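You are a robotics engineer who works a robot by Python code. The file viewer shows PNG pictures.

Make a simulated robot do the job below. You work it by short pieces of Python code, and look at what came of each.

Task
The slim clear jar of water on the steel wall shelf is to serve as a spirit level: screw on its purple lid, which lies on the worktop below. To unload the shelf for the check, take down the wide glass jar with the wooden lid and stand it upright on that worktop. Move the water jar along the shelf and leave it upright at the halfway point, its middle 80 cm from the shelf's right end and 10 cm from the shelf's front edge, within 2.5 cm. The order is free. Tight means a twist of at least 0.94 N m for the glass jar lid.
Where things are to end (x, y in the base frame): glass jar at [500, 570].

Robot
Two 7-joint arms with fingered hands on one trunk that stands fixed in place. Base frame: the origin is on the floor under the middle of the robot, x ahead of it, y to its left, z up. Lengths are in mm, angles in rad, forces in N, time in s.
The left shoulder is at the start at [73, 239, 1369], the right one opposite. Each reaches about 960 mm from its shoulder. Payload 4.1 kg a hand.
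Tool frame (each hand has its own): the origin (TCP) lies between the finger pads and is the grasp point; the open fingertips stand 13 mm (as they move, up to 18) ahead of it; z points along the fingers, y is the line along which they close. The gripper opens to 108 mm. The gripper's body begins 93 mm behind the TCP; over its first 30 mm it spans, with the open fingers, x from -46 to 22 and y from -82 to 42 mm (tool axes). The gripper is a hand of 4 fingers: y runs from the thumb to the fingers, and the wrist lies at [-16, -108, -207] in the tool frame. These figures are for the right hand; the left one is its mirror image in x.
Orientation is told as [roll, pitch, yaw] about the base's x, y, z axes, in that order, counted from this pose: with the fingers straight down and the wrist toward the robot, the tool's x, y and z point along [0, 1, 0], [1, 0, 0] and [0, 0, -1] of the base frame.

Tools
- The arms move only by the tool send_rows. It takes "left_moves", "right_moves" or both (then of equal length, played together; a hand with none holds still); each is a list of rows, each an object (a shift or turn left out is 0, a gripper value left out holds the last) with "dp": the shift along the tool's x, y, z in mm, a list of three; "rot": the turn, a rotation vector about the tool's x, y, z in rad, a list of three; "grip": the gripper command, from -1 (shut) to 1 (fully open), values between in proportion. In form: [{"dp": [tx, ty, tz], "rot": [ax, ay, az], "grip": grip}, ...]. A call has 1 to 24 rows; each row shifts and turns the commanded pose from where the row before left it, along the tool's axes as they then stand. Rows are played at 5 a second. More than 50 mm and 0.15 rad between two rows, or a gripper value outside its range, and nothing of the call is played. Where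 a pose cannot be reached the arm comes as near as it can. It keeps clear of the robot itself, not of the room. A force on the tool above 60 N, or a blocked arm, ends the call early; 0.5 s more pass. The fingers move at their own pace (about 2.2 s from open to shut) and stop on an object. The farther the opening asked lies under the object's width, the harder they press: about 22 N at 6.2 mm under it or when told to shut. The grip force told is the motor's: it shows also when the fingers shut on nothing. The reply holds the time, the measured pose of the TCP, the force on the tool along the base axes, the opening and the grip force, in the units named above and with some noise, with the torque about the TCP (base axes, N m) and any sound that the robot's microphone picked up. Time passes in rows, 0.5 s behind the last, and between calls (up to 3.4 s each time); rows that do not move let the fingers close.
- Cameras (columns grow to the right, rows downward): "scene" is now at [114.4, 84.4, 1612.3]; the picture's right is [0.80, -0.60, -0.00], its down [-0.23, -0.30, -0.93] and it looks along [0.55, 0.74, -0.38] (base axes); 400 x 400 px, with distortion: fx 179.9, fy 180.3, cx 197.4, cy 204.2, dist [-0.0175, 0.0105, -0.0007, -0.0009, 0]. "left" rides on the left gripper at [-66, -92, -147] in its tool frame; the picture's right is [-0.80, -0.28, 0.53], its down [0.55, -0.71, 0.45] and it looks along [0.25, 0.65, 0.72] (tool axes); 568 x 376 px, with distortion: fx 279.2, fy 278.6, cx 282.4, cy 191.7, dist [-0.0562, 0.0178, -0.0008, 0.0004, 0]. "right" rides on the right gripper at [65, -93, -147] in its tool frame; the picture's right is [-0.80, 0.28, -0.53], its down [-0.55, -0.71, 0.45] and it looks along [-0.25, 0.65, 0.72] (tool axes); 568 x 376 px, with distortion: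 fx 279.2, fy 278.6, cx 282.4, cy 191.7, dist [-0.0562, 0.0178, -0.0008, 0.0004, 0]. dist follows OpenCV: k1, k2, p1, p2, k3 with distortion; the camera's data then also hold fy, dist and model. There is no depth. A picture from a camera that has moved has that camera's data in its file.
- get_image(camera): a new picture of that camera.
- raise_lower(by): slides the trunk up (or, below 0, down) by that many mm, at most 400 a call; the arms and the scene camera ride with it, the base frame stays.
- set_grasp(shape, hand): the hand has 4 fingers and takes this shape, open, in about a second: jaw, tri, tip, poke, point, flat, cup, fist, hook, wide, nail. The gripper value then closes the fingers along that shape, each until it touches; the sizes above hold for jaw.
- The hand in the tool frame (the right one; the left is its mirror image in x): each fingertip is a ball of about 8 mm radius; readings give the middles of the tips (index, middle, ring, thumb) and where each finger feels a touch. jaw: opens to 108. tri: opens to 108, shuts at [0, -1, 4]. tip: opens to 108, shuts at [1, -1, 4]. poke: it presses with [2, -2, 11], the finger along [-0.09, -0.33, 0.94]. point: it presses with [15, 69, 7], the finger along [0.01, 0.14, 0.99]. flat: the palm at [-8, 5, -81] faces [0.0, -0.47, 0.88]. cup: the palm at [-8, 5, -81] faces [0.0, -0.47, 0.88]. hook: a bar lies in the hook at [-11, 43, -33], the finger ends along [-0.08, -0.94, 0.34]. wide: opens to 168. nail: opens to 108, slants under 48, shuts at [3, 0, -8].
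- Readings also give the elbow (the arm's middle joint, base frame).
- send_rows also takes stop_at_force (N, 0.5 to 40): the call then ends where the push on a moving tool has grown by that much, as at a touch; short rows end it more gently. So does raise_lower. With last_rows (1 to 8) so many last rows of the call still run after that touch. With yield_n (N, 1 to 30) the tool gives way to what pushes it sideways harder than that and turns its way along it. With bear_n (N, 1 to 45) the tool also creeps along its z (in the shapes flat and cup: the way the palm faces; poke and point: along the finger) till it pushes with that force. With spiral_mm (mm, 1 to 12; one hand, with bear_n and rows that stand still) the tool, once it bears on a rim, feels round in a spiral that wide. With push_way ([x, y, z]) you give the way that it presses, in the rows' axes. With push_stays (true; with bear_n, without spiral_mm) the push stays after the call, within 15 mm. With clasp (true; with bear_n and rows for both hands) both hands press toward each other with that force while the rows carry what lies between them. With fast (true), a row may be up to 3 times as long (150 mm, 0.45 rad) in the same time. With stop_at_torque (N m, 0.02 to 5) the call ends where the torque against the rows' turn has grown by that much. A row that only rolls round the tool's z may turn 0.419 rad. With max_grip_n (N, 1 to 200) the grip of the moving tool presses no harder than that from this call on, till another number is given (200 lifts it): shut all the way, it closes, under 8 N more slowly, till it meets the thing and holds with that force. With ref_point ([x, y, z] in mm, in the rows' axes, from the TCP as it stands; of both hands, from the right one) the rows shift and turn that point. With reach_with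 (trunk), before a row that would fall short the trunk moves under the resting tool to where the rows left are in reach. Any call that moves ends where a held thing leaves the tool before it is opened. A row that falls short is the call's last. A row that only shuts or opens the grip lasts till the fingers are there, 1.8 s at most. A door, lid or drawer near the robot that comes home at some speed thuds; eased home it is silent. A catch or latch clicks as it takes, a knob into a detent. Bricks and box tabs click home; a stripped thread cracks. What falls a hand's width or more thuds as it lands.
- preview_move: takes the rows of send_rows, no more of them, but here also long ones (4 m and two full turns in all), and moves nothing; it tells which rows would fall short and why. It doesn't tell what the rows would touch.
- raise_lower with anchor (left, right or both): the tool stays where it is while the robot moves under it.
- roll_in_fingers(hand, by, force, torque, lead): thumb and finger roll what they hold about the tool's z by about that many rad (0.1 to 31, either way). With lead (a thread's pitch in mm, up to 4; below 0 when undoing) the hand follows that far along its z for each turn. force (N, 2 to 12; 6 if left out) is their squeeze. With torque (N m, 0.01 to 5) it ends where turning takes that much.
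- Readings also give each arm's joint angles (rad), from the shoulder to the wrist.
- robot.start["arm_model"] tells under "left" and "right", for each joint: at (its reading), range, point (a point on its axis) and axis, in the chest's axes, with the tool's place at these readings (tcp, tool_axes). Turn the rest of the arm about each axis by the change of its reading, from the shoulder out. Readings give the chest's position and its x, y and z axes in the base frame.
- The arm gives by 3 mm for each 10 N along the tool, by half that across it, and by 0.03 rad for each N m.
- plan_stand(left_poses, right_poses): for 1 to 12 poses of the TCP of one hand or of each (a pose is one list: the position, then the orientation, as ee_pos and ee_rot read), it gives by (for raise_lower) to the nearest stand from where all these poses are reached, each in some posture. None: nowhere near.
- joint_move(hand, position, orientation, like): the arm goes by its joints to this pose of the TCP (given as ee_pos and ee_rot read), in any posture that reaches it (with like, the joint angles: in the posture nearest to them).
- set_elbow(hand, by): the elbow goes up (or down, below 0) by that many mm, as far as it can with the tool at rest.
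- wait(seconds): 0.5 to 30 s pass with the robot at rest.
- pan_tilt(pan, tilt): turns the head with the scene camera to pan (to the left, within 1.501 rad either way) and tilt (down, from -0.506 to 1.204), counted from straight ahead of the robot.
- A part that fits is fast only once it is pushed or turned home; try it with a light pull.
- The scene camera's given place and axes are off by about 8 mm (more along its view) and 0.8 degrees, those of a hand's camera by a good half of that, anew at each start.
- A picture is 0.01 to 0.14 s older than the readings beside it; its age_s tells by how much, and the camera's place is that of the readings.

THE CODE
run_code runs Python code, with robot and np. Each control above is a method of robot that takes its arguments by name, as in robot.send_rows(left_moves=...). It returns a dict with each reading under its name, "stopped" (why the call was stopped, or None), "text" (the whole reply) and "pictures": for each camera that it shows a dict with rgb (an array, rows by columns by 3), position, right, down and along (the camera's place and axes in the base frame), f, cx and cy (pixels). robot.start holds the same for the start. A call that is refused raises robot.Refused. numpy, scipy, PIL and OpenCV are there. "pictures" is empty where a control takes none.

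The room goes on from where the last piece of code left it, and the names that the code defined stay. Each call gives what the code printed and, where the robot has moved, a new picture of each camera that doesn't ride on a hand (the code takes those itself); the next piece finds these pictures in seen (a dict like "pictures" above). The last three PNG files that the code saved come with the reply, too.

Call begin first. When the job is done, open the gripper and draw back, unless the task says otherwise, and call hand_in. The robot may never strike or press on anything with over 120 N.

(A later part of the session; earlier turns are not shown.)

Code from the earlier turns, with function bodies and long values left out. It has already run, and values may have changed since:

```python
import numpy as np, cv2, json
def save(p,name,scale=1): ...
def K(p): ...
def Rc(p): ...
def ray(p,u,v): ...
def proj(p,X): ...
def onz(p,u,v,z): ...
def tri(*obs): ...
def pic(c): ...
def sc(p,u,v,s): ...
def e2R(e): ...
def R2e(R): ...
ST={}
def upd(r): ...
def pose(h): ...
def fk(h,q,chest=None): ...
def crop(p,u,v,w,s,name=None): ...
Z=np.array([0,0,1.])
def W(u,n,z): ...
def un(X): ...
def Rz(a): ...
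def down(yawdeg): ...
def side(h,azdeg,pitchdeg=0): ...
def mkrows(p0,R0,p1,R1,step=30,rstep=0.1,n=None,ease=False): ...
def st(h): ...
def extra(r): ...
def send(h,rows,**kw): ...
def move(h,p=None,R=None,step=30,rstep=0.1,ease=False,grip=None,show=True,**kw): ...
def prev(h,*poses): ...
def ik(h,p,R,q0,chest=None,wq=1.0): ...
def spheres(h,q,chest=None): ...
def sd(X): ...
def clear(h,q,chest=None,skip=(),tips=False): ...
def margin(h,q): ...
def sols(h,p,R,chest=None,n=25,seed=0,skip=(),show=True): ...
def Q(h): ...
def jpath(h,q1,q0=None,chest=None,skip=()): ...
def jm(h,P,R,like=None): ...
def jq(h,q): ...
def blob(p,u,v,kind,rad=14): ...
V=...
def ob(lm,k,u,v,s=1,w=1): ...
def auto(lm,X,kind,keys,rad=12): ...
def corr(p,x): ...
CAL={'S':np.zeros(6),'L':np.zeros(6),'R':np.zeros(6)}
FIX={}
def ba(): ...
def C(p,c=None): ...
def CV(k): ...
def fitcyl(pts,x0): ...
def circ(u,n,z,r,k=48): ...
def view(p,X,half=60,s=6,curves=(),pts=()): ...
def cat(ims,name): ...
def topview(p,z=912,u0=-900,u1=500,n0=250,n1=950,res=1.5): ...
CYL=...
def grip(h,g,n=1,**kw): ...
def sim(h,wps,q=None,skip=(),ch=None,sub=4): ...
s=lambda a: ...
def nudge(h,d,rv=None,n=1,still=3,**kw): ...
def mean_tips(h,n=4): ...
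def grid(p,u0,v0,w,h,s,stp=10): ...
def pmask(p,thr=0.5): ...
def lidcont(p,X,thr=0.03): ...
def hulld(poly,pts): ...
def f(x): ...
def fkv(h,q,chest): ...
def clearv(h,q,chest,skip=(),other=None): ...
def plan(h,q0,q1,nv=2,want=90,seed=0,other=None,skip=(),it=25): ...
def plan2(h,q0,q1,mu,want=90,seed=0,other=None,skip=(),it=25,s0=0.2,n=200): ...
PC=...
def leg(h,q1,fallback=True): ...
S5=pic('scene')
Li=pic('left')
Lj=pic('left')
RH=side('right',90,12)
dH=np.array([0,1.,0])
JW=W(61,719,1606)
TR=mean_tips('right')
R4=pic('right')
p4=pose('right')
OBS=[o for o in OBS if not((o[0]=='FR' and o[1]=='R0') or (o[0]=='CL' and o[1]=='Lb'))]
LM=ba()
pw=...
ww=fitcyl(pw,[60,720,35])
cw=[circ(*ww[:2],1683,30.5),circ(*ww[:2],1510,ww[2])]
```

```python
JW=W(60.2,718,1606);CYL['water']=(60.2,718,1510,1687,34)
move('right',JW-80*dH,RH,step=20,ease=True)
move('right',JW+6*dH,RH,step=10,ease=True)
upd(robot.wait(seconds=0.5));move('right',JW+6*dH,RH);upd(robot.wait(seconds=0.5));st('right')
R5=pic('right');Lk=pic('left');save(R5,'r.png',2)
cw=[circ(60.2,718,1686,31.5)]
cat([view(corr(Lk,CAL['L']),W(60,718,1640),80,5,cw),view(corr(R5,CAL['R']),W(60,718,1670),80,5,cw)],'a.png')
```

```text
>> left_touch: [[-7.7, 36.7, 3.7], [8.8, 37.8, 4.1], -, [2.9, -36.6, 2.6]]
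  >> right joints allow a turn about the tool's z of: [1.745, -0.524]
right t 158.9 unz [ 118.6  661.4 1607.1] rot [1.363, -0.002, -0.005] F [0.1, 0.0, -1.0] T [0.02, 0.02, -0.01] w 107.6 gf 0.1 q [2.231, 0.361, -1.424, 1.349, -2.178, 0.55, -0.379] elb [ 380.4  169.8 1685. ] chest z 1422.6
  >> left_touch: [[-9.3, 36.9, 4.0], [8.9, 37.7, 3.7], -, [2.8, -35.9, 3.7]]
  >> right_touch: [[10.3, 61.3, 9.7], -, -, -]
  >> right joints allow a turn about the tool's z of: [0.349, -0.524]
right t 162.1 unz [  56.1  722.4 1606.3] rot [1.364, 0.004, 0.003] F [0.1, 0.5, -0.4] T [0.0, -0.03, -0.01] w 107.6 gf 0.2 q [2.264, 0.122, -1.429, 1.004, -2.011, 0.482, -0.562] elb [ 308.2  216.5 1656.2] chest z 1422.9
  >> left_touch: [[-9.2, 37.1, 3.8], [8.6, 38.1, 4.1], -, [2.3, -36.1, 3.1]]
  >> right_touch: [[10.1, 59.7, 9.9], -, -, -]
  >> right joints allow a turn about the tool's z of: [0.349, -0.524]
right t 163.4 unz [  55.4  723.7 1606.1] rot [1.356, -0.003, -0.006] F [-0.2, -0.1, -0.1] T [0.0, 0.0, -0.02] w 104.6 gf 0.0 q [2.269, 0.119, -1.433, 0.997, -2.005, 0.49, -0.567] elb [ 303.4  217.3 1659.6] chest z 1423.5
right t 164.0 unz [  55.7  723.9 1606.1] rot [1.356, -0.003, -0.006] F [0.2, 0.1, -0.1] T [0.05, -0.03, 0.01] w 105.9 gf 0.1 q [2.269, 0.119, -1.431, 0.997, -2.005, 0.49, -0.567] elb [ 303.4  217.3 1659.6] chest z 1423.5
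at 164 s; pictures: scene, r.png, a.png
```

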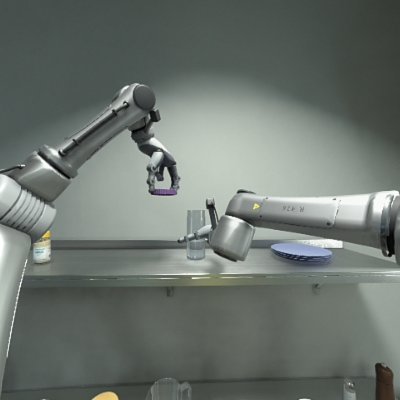

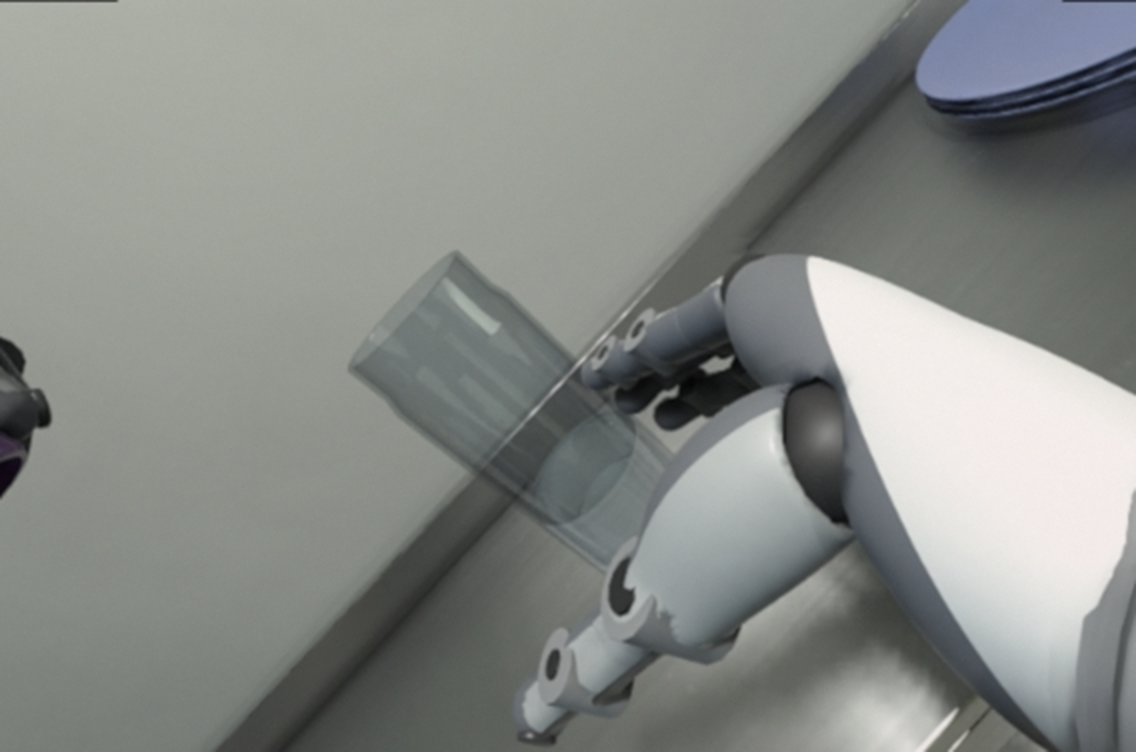

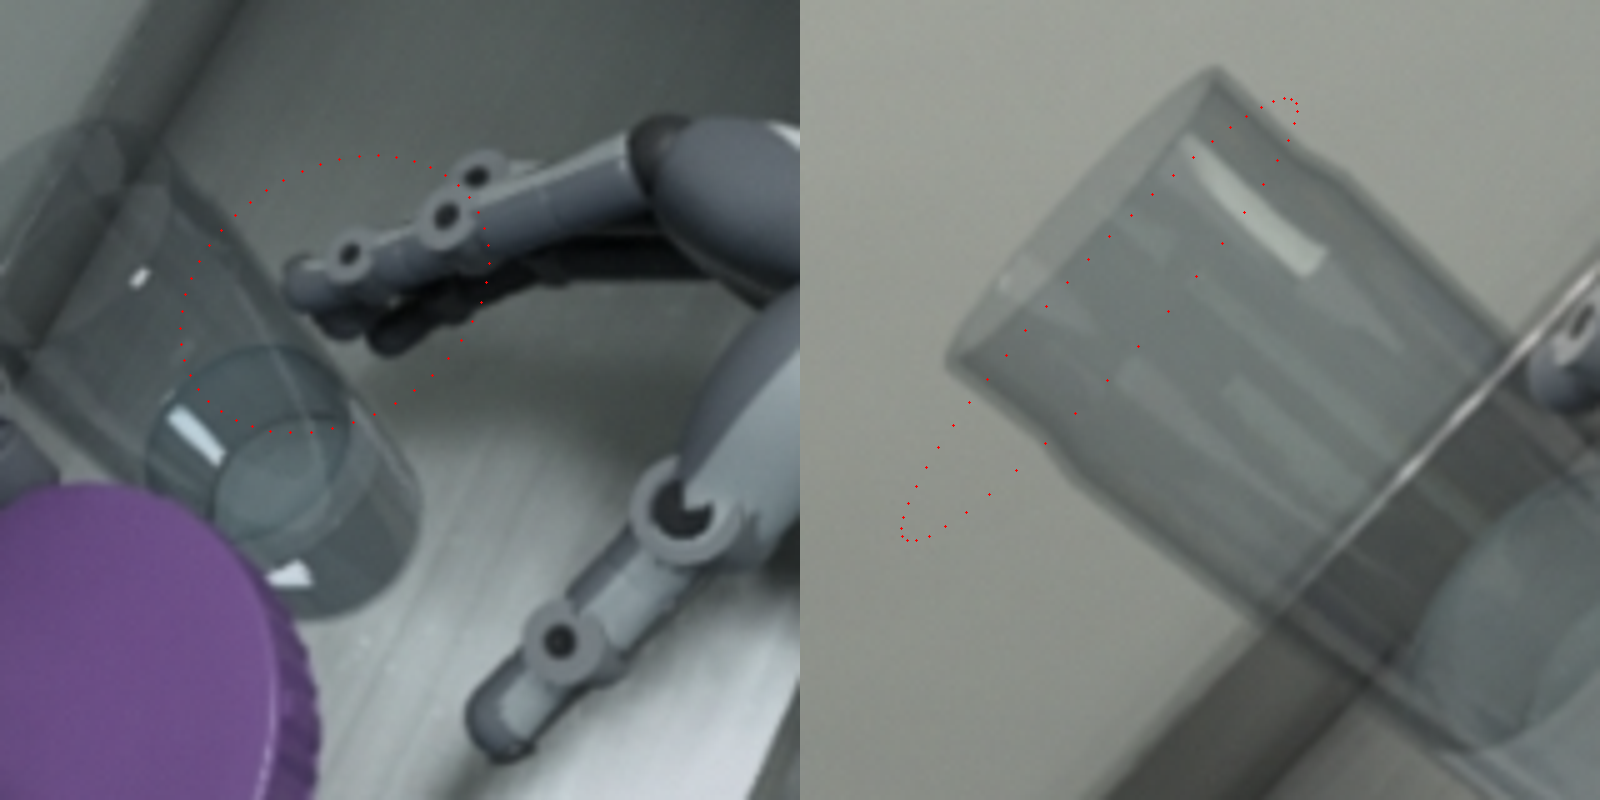

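```python
S6=seen['scene']
p,R=pose('right')
move('right',p-50*dH,RH,step=10,ease=True)
upd(robot.wait(seconds=1))
R6=pic('right');Ll=pic('left');S7=pic('scene')
V.update(R5=R5,R6=R6,Lk=Lk,Ll=Ll,S6=S6,S7=S7)
X,e=tri(sc(CV('R5'),403,310,2),(CV('S6'),196,210.5));print(un(X),e)
save(R6,'r.png',2);save(Ll,'l.png',2)
cat([grid(S5,170,195,60,85,8),grid(S6,170,195,60,85,8),grid(S7,170,195,60,85,8)],'a.png')
```

```text
>> left_touch: [[-9.1, 37.1, 4.0], [8.4, 38.0, 4.5], -, [3.2, -36.7, 2.7]]
  >> right joints allow a turn about the tool's z of: [1.396, -0.524]
right t 166.1 unz [  90.6  688.2 1604.2] rot [1.371, 0.0, 0.003] F [0.1, 0.5, -0.7] T [-0.01, 0.0, -0.01] w 105.9 gf 0.0 q [2.238, 0.262, -1.415, 1.225, -2.155, 0.529, -0.414] elb [ 350.7  192.9 1670.1] chest z 1423.5
[  59.7  798.4 1684.6] [0.2, 0.2]
at 167 s; pictures: scene, r.png, l.png, a.png
```

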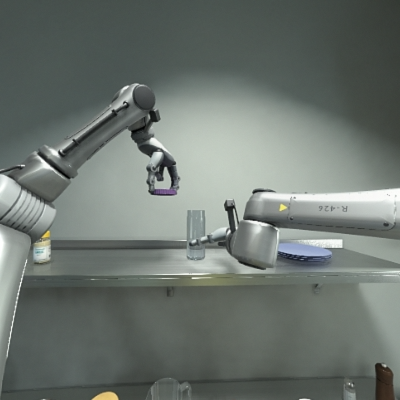

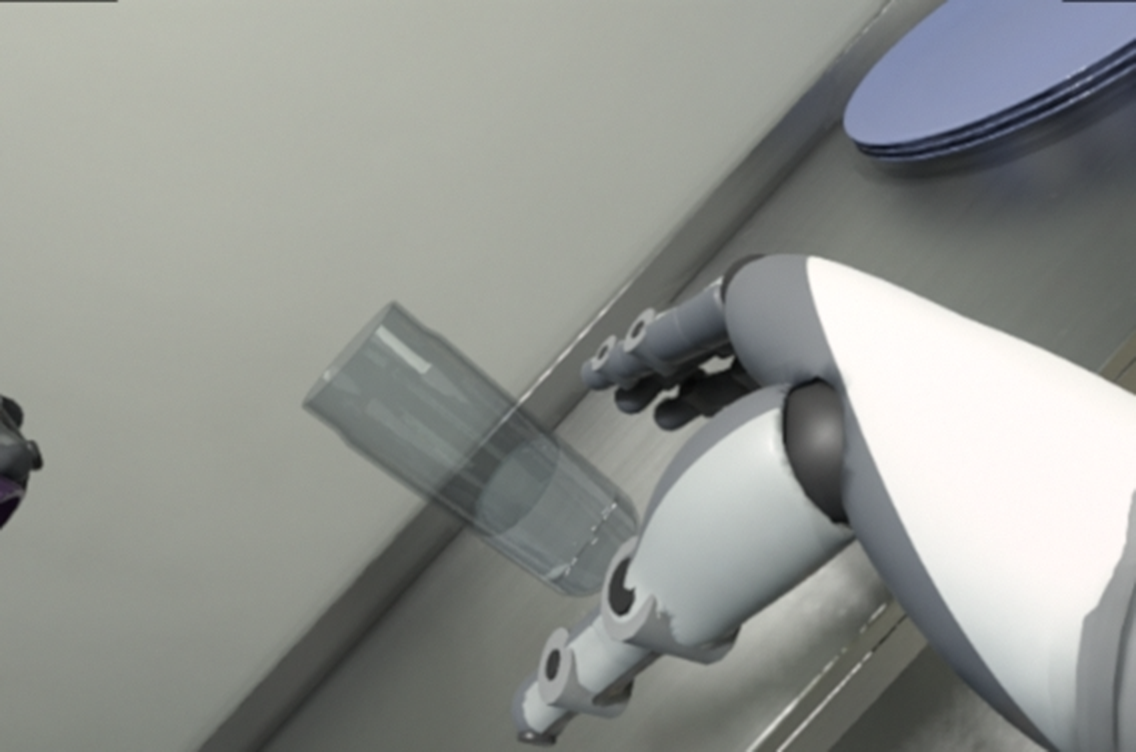

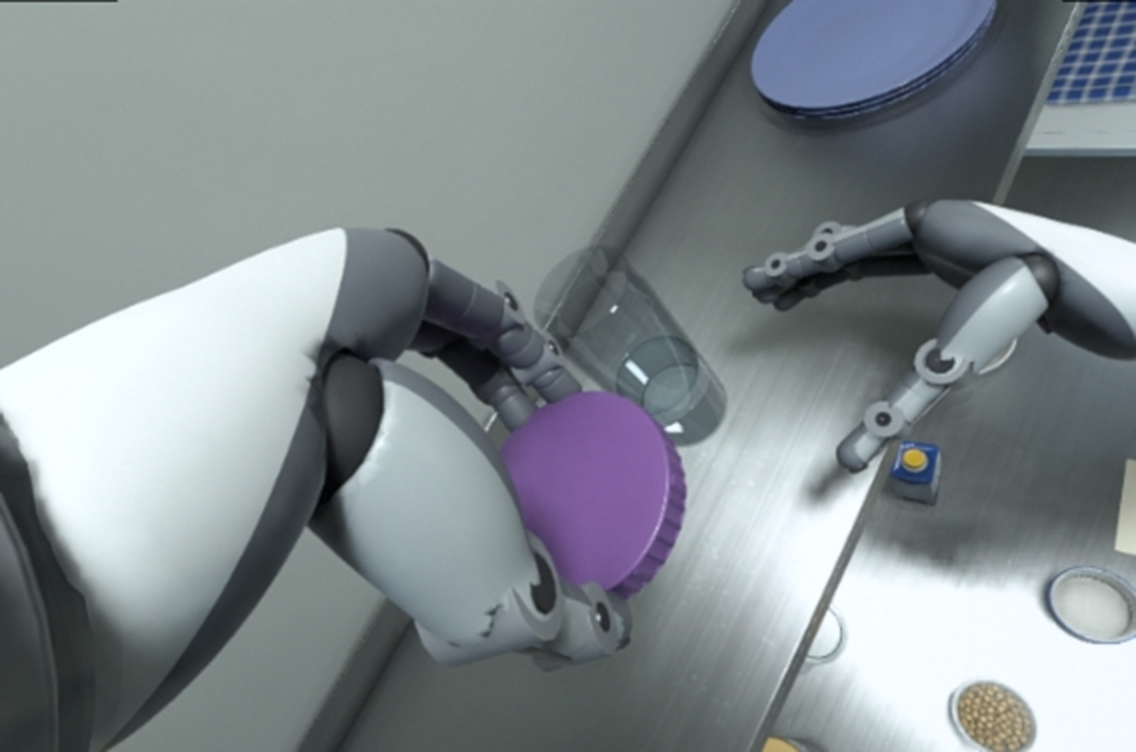

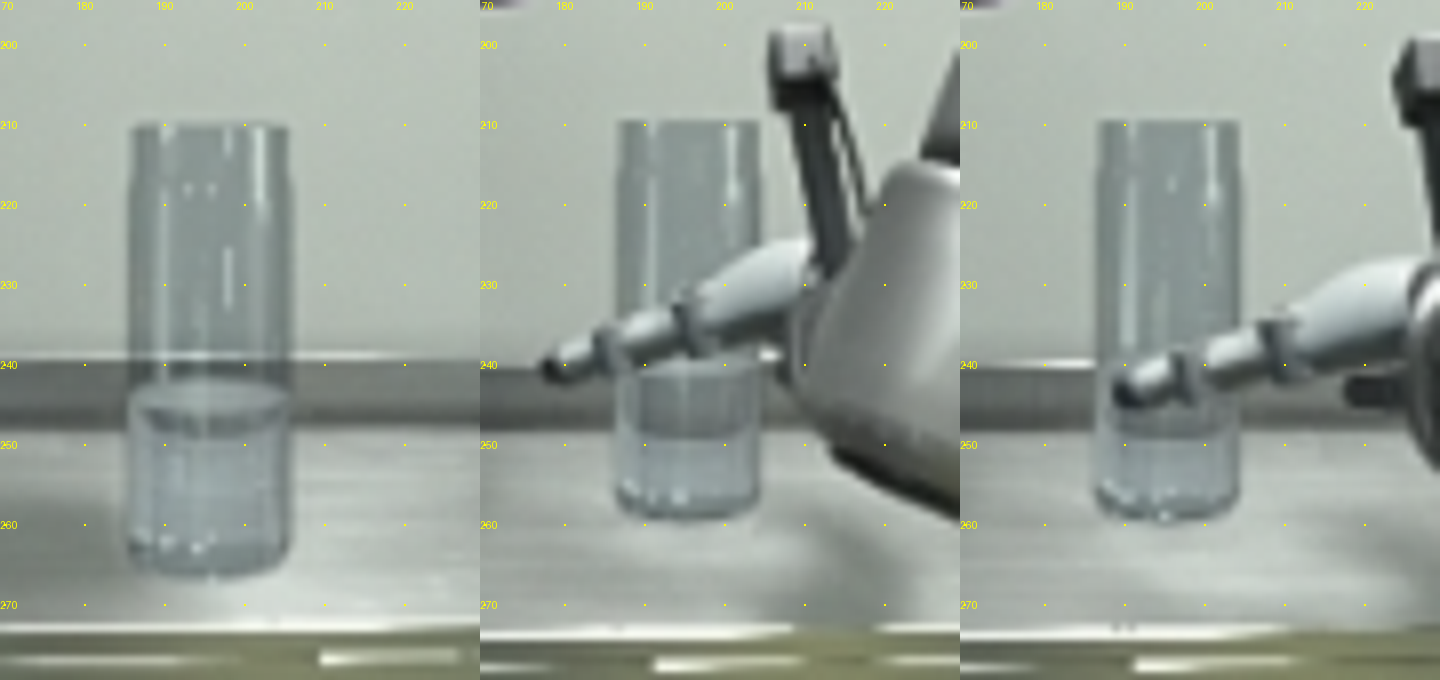

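```python
X2,e=tri(sc(CV('R6'),349,353,2),(CV('S7'),195.5,209.5));print(un(X2),e)
jx=un((X+X2)/2)
cw=[circ(jx[0],jx[1],1686,31.5),circ(jx[0],jx[1],1512,33)]
cat([view(CV('Ll'),W(jx[0],jx[1],1620),70,6,cw),view(CV('R6'),W(jx[0],jx[1],1640),90,5,cw)],'a.png')
JW=W(jx[0],jx[1],1606)
for az in (80,90):
    d=np.array([np.cos(np.radians(az)),np.sin(np.radians(az)),0]);R=side('right',az,12)
    r=prev('right',(JW-80*d,R),(JW+6*d,R),(W(60,716,1612)+6*d,R))
    q=sim('right',[(JW-80*d,R,1422),(JW+6*d,R,1422)],skip=('water',))
```

```text
[  58.6  795.2 1686.1] [2.3, 2.3]
right hand would fall short: row 2 (row 2: the arm would meet the robot's body; short by 31.0 mm and 0.0 rad; another posture of the arm reaches the last pose; with reach_with the robot looks for a place from which the rows are in reach)
right fingertips at the last pose, as now bent (base frame): [[611.0, 465.0, 1620.0], [610.0, 461.0, 1602.0], [609.0, 453.0, 1586.0], [489.0, 481.0, 1605.0]]
[ 105.1  731.3 1606. ] 1422 [ 2.27  0.13 -1.44  1.01 -2.11  0.64 -0.44] err 0.0 elb [ 308.  218. 1660.] (62, 'hand', 'shelf')
[  55.8  801.7 1606. ] 1422 [ 2.24 -0.22 -1.27  0.35 -1.87  0.54 -0.97] err 0.1 elb [ 204.  265. 1585.] (62, 'hand', 'shelf')
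right hand would fall short: row 2 (row 2: the arm would meet the robot's body; short by 21.0 mm and 0.0 rad; another posture of the arm reaches the last pose; with reach_with the robot looks for a place from which the rows are in reach)
right fingertips at the last pose, as now bent (base frame): [[610.0, 475.0, 1620.0], [610.0, 472.0, 1602.0], [610.0, 464.0, 1586.0], [487.0, 470.0, 1606.0]]
[ 115.8  740.2 1606. ] 1422 [ 2.17  0.16 -1.44  0.91 -1.85  0.4  -0.83] err 0.0 elb [ 337.  223. 1634.] (62, 'hand', 'shelf')
[  55.  801. 1606.] 1422 [ 2.14 -0.21 -1.2   0.33 -1.54  0.41 -1.45] err 0.1 elb [ 229.  272. 1565.] (62, 'hand', 'shelf')
at 167 s; pictures: scene, a.png
```

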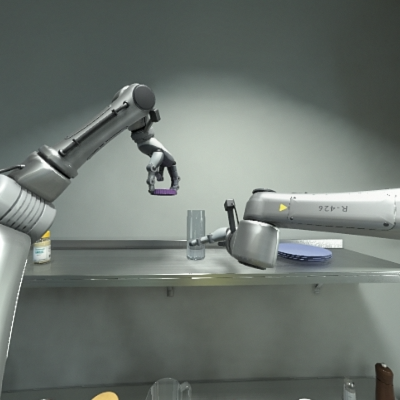

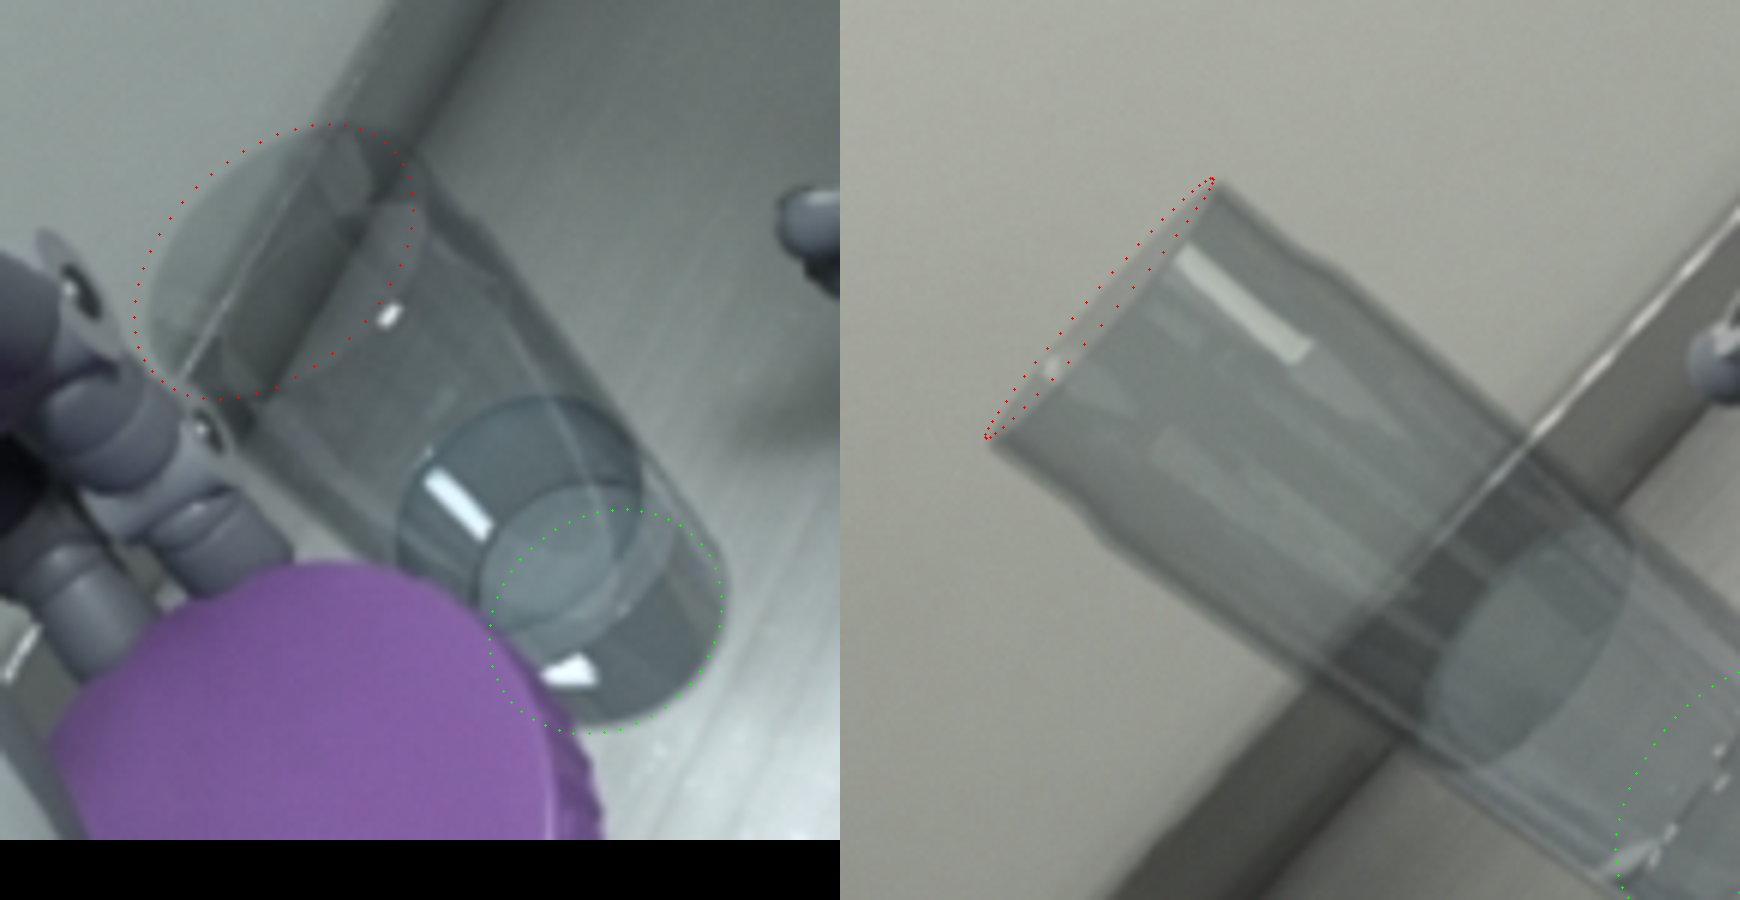

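```python
JW=W(60,795,1606)
def prevq(h,*poses):
    p0,R0=pose(h);rows=[]
    for p,R in poses:
        rows+=mkrows(p0,R0,np.array(p,float),R,n=1);p0,R0=np.array(p,float),R
    return robot.preview_move(**{h+'_moves':rows})['text'].split('\n')[0]
for az in (70,82,90,100,110):
  for pt in (0,12):
    for z in (0,):
        d=np.array([np.cos(np.radians(az)),np.sin(np.radians(az)),0]);R=side('right',az,pt)
        print(az,pt,prevq('right',(JW-70*d,R),(JW+2*d,R))[:175])
for az in (70,82,90,100):
    d=np.array([np.cos(np.radians(az)),np.sin(np.radians(az)),0]);R=side('right',az,5)
    print(az,robot.plan_stand(right_poses=[(JW+4*d).tolist()+R2e(R).tolist()])['text'])
s_=sols('right',JW+4*dH,side('right',90,5),n=30,skip=('water',))
```

```text
70 0 right hand would fall short: row 2 (row 2: the arm would meet the robot's body; short by 33.0 mm and 0.0 rad; no clear posture reaches the last pose from here; with reach_with
70 12 right hand would fall short: row 2 (row 2: the arm would meet the robot's body; short by 48.0 mm and 0.0 rad; no clear posture reaches the last pose from here; with reach_with
82 0 right hand would fall short: row 2 (row 2: the arm would meet the robot's body; short by 12.0 mm and 0.0 rad; no clear posture reaches the last pose from here; with reach_with
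82 12 right hand would fall short: row 2 (row 2: the arm would meet the robot's body; short by 23.0 mm and 0.0 rad; no clear posture reaches the last pose from here; with reach_with
90 0 every row is in reach
90 12 right hand would fall short: row 2 (row 2: the arm would meet the robot's body; short by 23.0 mm and 0.0 rad; no clear posture reaches the last pose from here; with reach_with
100 0 every row is in reach
100 12 right hand would fall short: row 2 (row 2: the arm would meet the robot's body; short by 18.0 mm and 0.0 rad; no clear posture reaches the last pose from here; with reach_with
110 0 right hand would fall short: row 2 (row 2: the arm would meet the robot's body; short by 23.0 mm and 0.0 rad; no clear posture reaches the last pose from here; with reach_with
110 12 right hand would fall short: row 2 (row 2: the arm would meet the robot's body; short by 43.0 mm and 0.0 rad; no clear posture reaches the last pose from here; with reach_with
70 by: None
82 by: None
90 by: None
100 by: None
[ 2.25 -0.1  -1.91  0.79  0.31 -0.22 -2.49] m 0.30 elb [ 252.4  258.5 1600.5] (47, 'hand', 'shelf')
[ 2.32 -0.12 -2.09  0.71  0.03 -0.12 -2.01] m 0.28 elb [ 236.3  254.3 1612.8] (47, 'hand', 'shelf')
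[ 2.23 -0.14 -1.67  0.48 -1.4   0.19 -1.01] m 0.27 elb [ 238.8  261.9 1594.1] (47, 'hand', 'shelf')
[ 2.33 -0.14 -2.09  0.56 -0.63  0.03 -1.33] m 0.26 elb [ 227.2  255.4 1611. ] (47, 'hand', 'shelf')
[ 2.09 -0.16 -1.14  0.49 -1.94  0.35 -1.05] m 0.25 elb [ 255.3  270.9 1564.1] (47, 'hand', 'shelf')
[ 1.92 -0.24 -0.56  0.54 -2.41  0.5  -1.26] m 0.16 elb [ 259.3  281.4 1517.3] (47, 'hand', 'shelf')
[ 1.86 -0.27 -0.92  0.79  0.39 -0.56  2.54] m 0.14 elb [ 257.6  285.8 1483.7] (47, 'hand', 'shelf')
[ 1.78 -0.4  -0.56  0.75  0.24 -0.63  2.24] m 0.00 elb [ 224.3  288.4 1452.8] (47, 'hand', 'shelf')
[ 1.8  -0.4   0.    0.6  -2.8   0.6  -1.54] m 0.00 elb [ 235.2  287.8 1469.9] (47, 'hand', 'shelf')
at 167 s; pictures: scene
```

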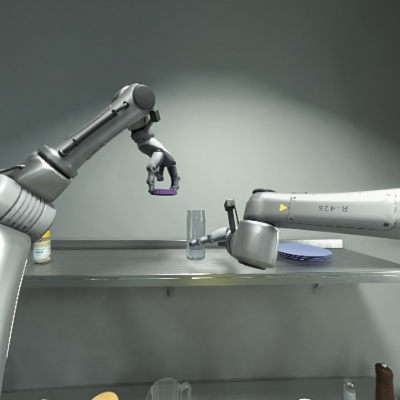

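```python
AZ=94;dH=np.array([np.cos(np.radians(AZ)),np.sin(np.radians(AZ)),0]);RH=side('right',AZ,0);JW=W(60,795,1608)
print(prevq('right',(JW-70*dH,RH),(JW+5*dH,RH),(W(70,715,1615),RH)))
move('right',JW-70*dH,RH,step=12,rstep=0.04,ease=True)
upd(robot.wait(seconds=0.5));print(clear('right',Q('right'),None,('water',)))
cw=[circ(60,795,1686,31.5),circ(60,795,1512,33)]
R7=pic('right');Lm=pic('left')
cat([view(corr(Lm,CAL['L']),W(60,795,1620),80,5,cw),view(corr(R7,CAL['R']),W(60,795,1640),100,4,cw)],'a.png')
```

```text
right hand would fall short: row 2 (row 2: the arm would meet the robot's body; short by 9.0 mm and 0.0 rad; another posture of the arm reaches the last pose; with reach_with the robot looks for a place from which the rows are in reach)
  >> left_touch: [[-8.5, 37.8, 4.3], [8.3, 38.6, 3.9], -, [3.4, -36.8, 3.0]]
  >> right joints allow a turn about the tool's z of: [0.0, -0.175]
right t 169.4 unz [ 111.9  748.3 1609.6] rot [1.564, -0.001, 0.069] F [-0.6, -0.5, 0.8] T [0.0, 0.0, -0.01] w 105.9 gf 0.0 q [2.08, 0.141, -1.321, 0.974, -2.353, 0.318, -0.37] elb [ 353.1  227.8 1605.5] chest z 1423.5
(46, 'hand', 'shelf')
at 170 s; pictures: scene, a.png
```

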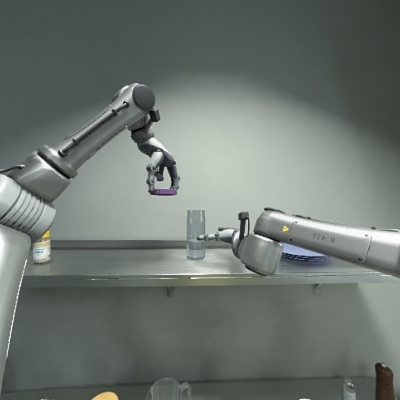

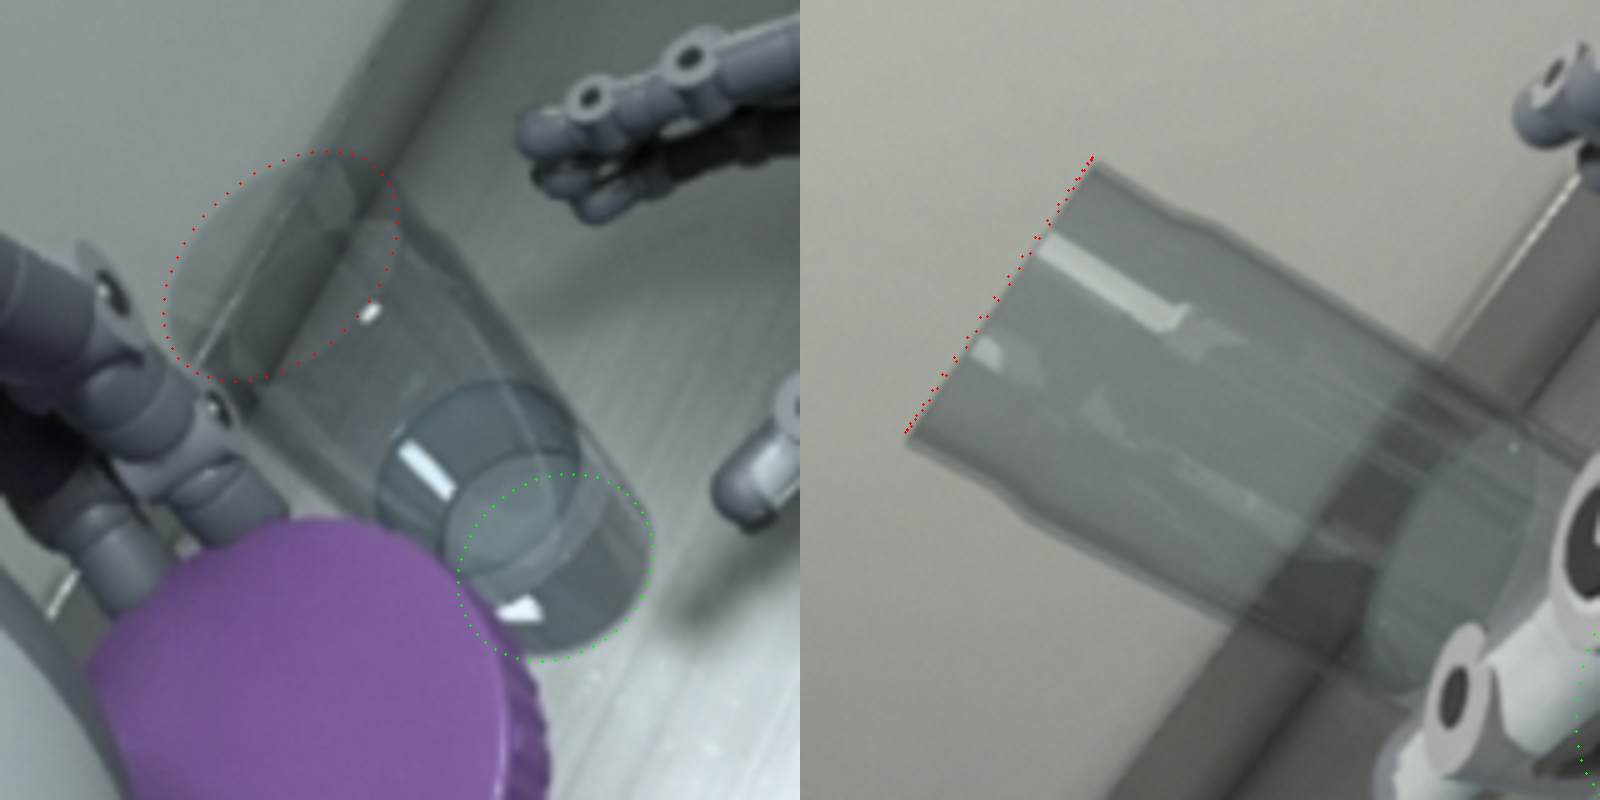

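```python
for az in (90,95,100):
  for pt,z in ((0,1608),(0,1592),(-5,1608),(-5,1596)):
    for dd in (4,):
        d=np.array([np.cos(np.radians(az)),np.sin(np.radians(az)),0]);R=side('right',az,pt)
        print(az,pt,z,prevq('right',(W(60,794,z)-50*d,R),(W(60,794,z)+dd*d,R))[:140])
```

```text
90 0 1608 every row is in reach
90 0 1592 every row is in reach
90 -5 1608 every row is in reach
90 -5 1596 every row is in reach
95 0 1608 right hand would fall short: row 2 (row 2: the arm would meet the robot's body; short by 9.0 mm and 0.0 rad; another posture of the arm reac
95 0 1592 every row is in reach
95 -5 1608 every row is in reach
95 -5 1596 every row is in reach
100 0 1608 right hand would fall short: row 2 (row 2: the arm would meet the robot's body; short by 4.0 mm and 0.0 rad; another posture of the arm reac
100 0 1592 every row is in reach
100 -5 1608 every row is in reach
100 -5 1596 every row is in reach
at 170 s; pictures: scene
```

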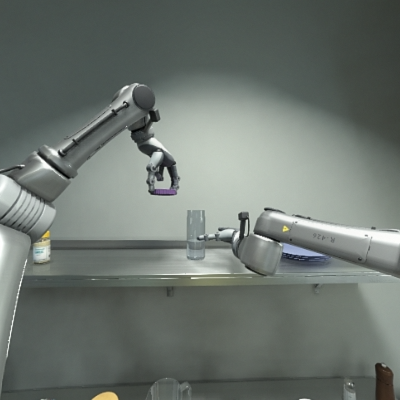

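```python
AZ=92;dH=np.array([np.cos(np.radians(AZ)),np.sin(np.radians(AZ)),0]);RH=side('right',AZ,0);JW=W(60,794.3,1597)
print(prevq('right',(JW-50*dH,RH),(JW+5*dH,RH)))
move('right',JW-50*dH,RH,step=8,rstep=0.03,ease=True,stop_at_force=3)
r=move('right',JW+5*dH,RH,step=5,stop_at_force=3)
upd(robot.wait(seconds=0.5));st('right');print(clear('right',Q('right'),None,('water',)))
R7=pic('right');Lm=pic('left')
cat([view(corr(Lm,CAL['L']),W(60,795,1620),80,5,cw),view(corr(R7,CAL['R']),W(60,795,1640),100,4,cw)],'a.png')
```

```text
every row is in reach
  >> left_touch: [[-9.1, 37.3, 3.9], [7.5, 37.9, 3.6], -, [4.0, -36.3, 2.8]]
  >> right joints allow a turn about the tool's z of: [0.0, -0.175]
right t 172.1 unz [  97.8  760.1 1597.3] rot [1.57, 0.001, 0.039] F [0.1, 0.7, 0.4] T [0.0, -0.03, -0.03] w 105.9 gf 0.0 q [2.059, 0.08, -1.271, 0.942, -2.447, 0.377, -0.337] elb [ 337.9  240.8 1594. ] chest z 1423.5
  >> left_touch: [[-8.1, 37.0, 3.8], [7.8, 37.3, 3.5], -, [3.0, -36.0, 2.2]]
  >> right joints allow a turn about the tool's z of: [0.0, -0.175]
right t 176.6 unz [  54.6  798.5 1596.8] rot [1.576, 0.002, 0.031] F [0.5, 0.7, -0.1] T [-0.01, 0.01, 0.01] w 105.9 gf 0.0 q [1.995, -0.152, -0.984, 0.595, -2.306, 0.335, -0.833] elb [ 273.9  269.3 1541.2] chest z 1423.4
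right t 177.1 unz [  54.2  798.4 1596.3] rot [1.577, 0.003, 0.03] F [-1.0, -0.3, 0.1] T [0.04, 0.01, -0.01] w 105.9 gf 0.0 q [1.995, -0.152, -0.984, 0.599, -2.309, 0.337, -0.829] elb [ 273.9  269.3 1541.2] chest z 1423.4
(26, 'hand', 'shelf')
at 177 s; pictures: scene, a.png
```

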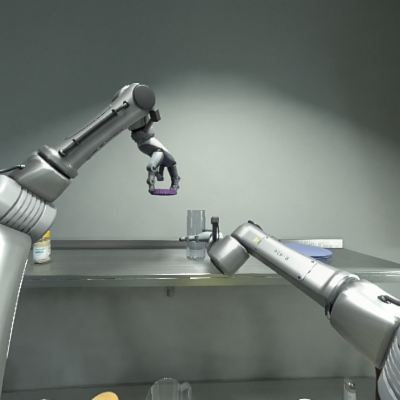

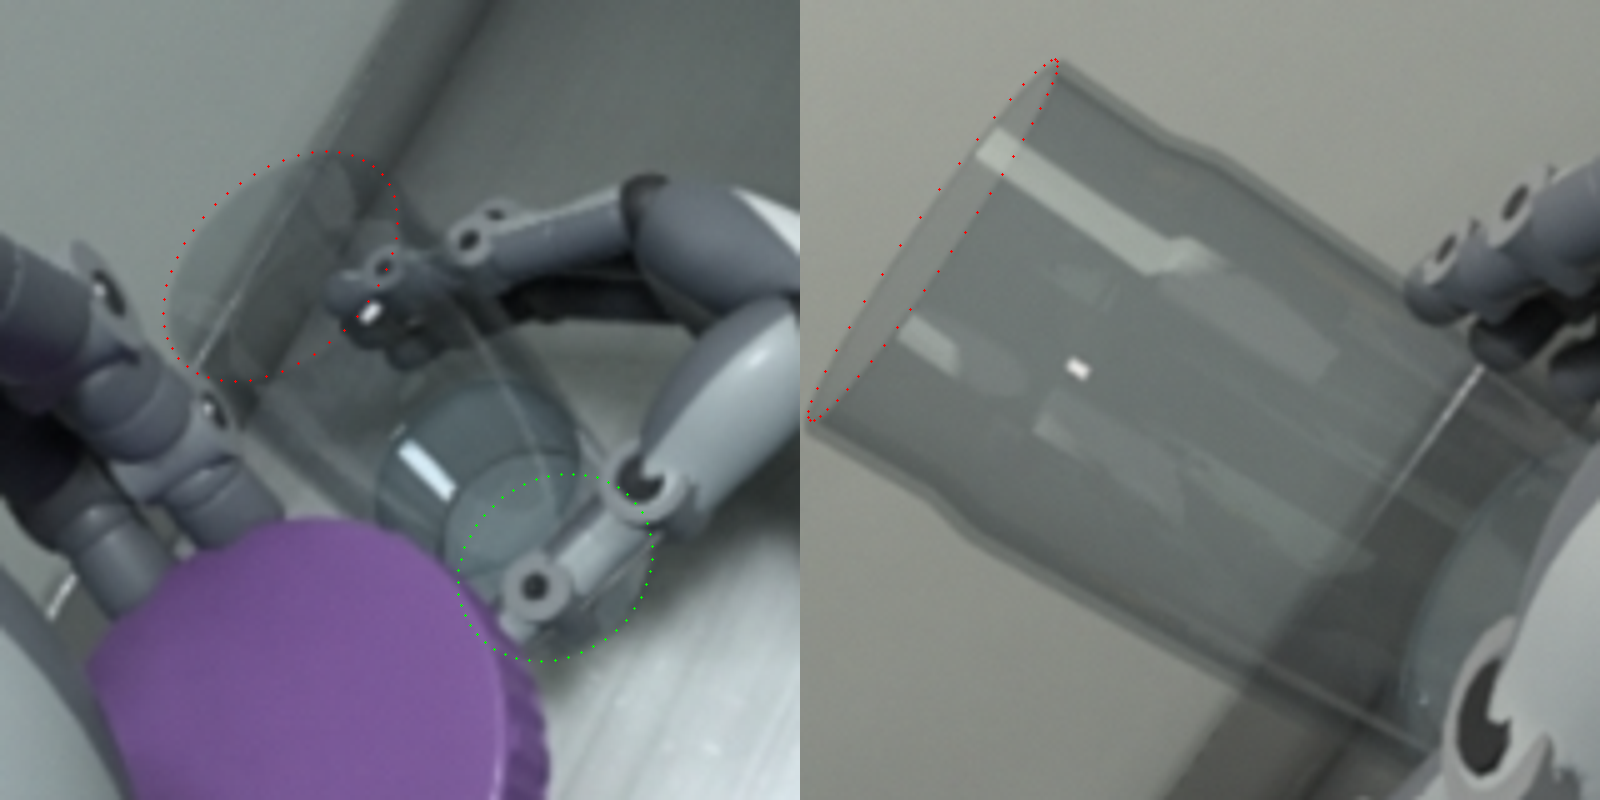

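```python
r=send('right',[{'grip':g} for g in (0.7,0.5,0.38,0.3,0.24,0.18,0.1,-1,-1,-1)]);st('right');print(ST['right_fingertips'])
R8=pic('right');Ln=pic('left');pGR=pose('right')
cat([view(corr(Ln,CAL['L']),W(60,795,1620),80,5,cw),view(corr(R8,CAL['R']),W(60,795,1650),100,4,cw)],'a.png')
```

```text
>> left_mean force: [-0.06, -0.07, -0.02]
  >> left_touch: [[-9.1, 37.3, 4.1], [10.1, 38.5, 4.6], -, [2.6, -35.5, 3.6]]
  >> right_mean force: [0.05, -0.02, -0.1]
  >> right_touch: [[9.2, 30.1, 2.8], [-10.6, 30.3, 1.6], [-26.9, 30.6, -1.2], [-3.2, -31.3, -0.2]]
  >> right joints allow a turn about the tool's z of: [0.0, -0.175]
right t 181.5 unz [  54.7  797.5 1595.8] rot [1.575, 0.003, 0.03] F [0.2, 0.5, -0.3] T [0.0, 0.01, 0.01] w 52.3 gf 22.1 q [1.995, -0.152, -0.984, 0.599, -2.307, 0.337, -0.831] elb [ 274.6  270.8 1542.5] chest z 1422.7
[[8.7, 33.7, 3.8], [-9.5, 35.1, 3.6], [-26.9, 36.2, 0.0], [-2.8, -36.5, 3.0]]
at 182 s; pictures: scene, a.png
```

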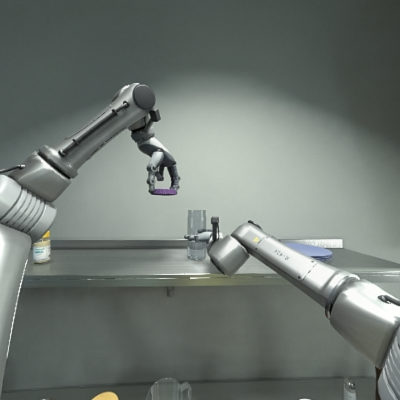

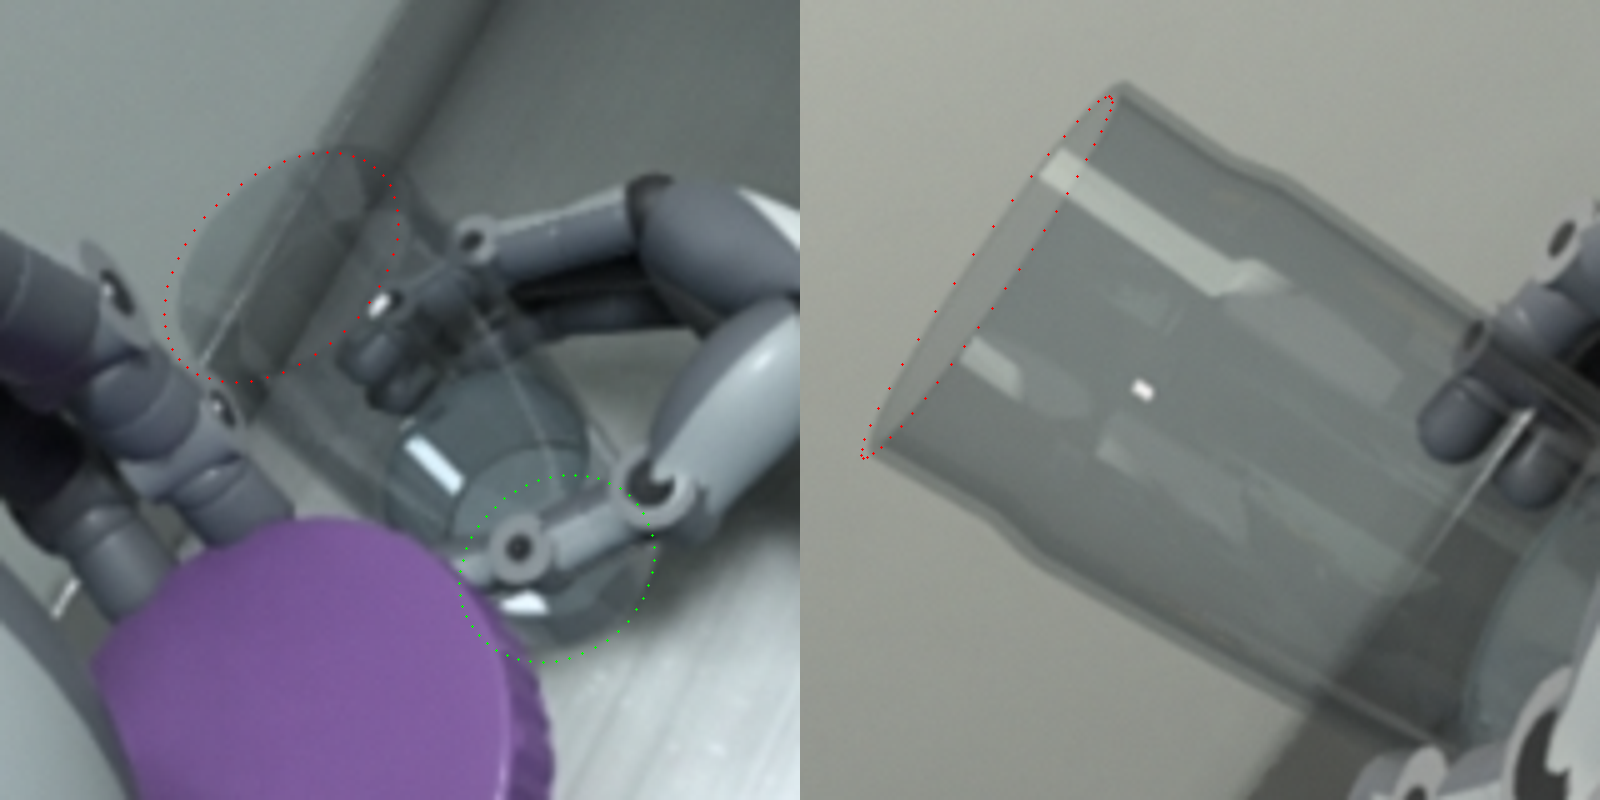

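```python
CH=np.array(ST['chest position'])
for (u,n) in ((60,716),(60,700),(20,705),(-20,720),(-50,753),(100,705)):
    ok=[]
    for ys in (range(10,100,10),range(0,-90,-10)):
        q=Q('left')
        for y in ys:
            q,e=ik('left',W(u,n,1688),down(y),q,CH,wq=3)
            if e>1.5: break
            ok.append((y,round(margin('left',q),2),clear('left',q,CH,('water',))[0]))
    ok.sort();print(u,n,ok)
    print('    right:',prevq('right',(W(60,760,1605),RH),(W(u,n,1600)+8*dH,RH))[:150])
```

```text
60 716 [(-50, np.float64(0.04), 148), (-40, np.float64(0.12), 167), (-30, np.float64(0.16), 171), (-20, np.float64(0.19), 173), (-10, np.float64(0.21), 174), (0, np.float64(0.21), 176), (10, np.float64(0.2), 177), (20, np.float64(0.18), 179), (30, np.float64(0.15), 181), (40, np.float64(0.11), 183), (50, np.float64(0.07), 185), (60, np.float64(0.01), 187), (70, np.float64(0.0), 189)]
    right: every row is in reach
60 700 [(-60, np.float64(0.02), 146), (-50, np.float64(0.1), 164), (-40, np.float64(0.16), 170), (-30, np.float64(0.2), 172), (-20, np.float64(0.22), 174), (-10, np.float64(0.23), 177), (0, np.float64(0.23), 182), (10, np.float64(0.22), 188), (20, np.float64(0.2), 195), (30, np.float64(0.17), 197), (40, np.float64(0.13), 199), (50, np.float64(0.08), 201), (60, np.float64(0.03), 203), (70, np.float64(0.0), 205)]
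    right: every row is in reach
20 705 [(-60, np.float64(0.02), 141), (-50, np.float64(0.16), 159), (-40, np.float64(0.21), 167), (-30, np.float64(0.25), 167), (-20, np.float64(0.28), 168), (-10, np.float64(0.3), 170), (0, np.float64(0.3), 173), (10, np.float64(0.29), 177), (20, np.float64(0.27), 182), (30, np.float64(0.25), 190), (40, np.float64(0.21), 194), (50, np.float64(0.17), 196), (60, np.float64(0.12), 198), (70, np.float64(0.07), 200), (80, np.float64(0.01), 202)]
    right: every row is in reach
-20 720 [(-50, np.float64(0.08), 144), (-40, np.float64(0.19), 163), (-30, np.float64(0.28), 164), (-20, np.float64(0.32), 163), (-10, np.float64(0.34), 163), (0, np.float64(0.35), 164), (10, np.float64(0.35), 166), (20, np.float64(0.32), 170), (30, np.float64(0.28), 176), (40, np.float64(0.23), 179), (50, np.float64(0.18), 181), (60, np.float64(0.12), 183), (70, np.float64(0.06), 185), (80, np.float64(0.0), 187), (90, np.float64(0.0), 188)]
    right: every row is in reach
-50 753 [(-40, np.float64(0.07), 130), (-30, np.float64(0.21), 135), (-20, np.float64(0.28), 136), (-10, np.float64(0.32), 137), (0, np.float64(0.34), 139), (10, np.float64(0.34), 140), (20, np.float64(0.34), 142), (30, np.float64(0.3), 144), (40, np.float64(0.26), 146), (50, np.float64(0.21), 148), (60, np.float64(0.15), 150), (70, np.float64(0.1), 152), (80, np.float64(0.04), 154), (90, np.float64(0.0), 155)]
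    right: right hand would fall short: row 2 (row 2: the arm would meet the robot's body; short by 49.0 mm and 0.0 rad; no clear posture reaches the last pose f
100 705 [(-50, np.float64(0.0), 159), (-40, np.float64(0.07), 172), (-30, np.float64(0.11), 175), (-20, np.float64(0.14), 179), (-10, np.float64(0.15), 184), (0, np.float64(0.15), 187), (10, np.float64(0.13), 188), (20, np.float64(0.11), 190), (30, np.float64(0.07), 192), (40, np.float64(0.03), 194), (50, np.float64(0.0), 196), (60, np.float64(0.0), 187)]
    right: every row is in reach
at 182 s; pictures: scene
```

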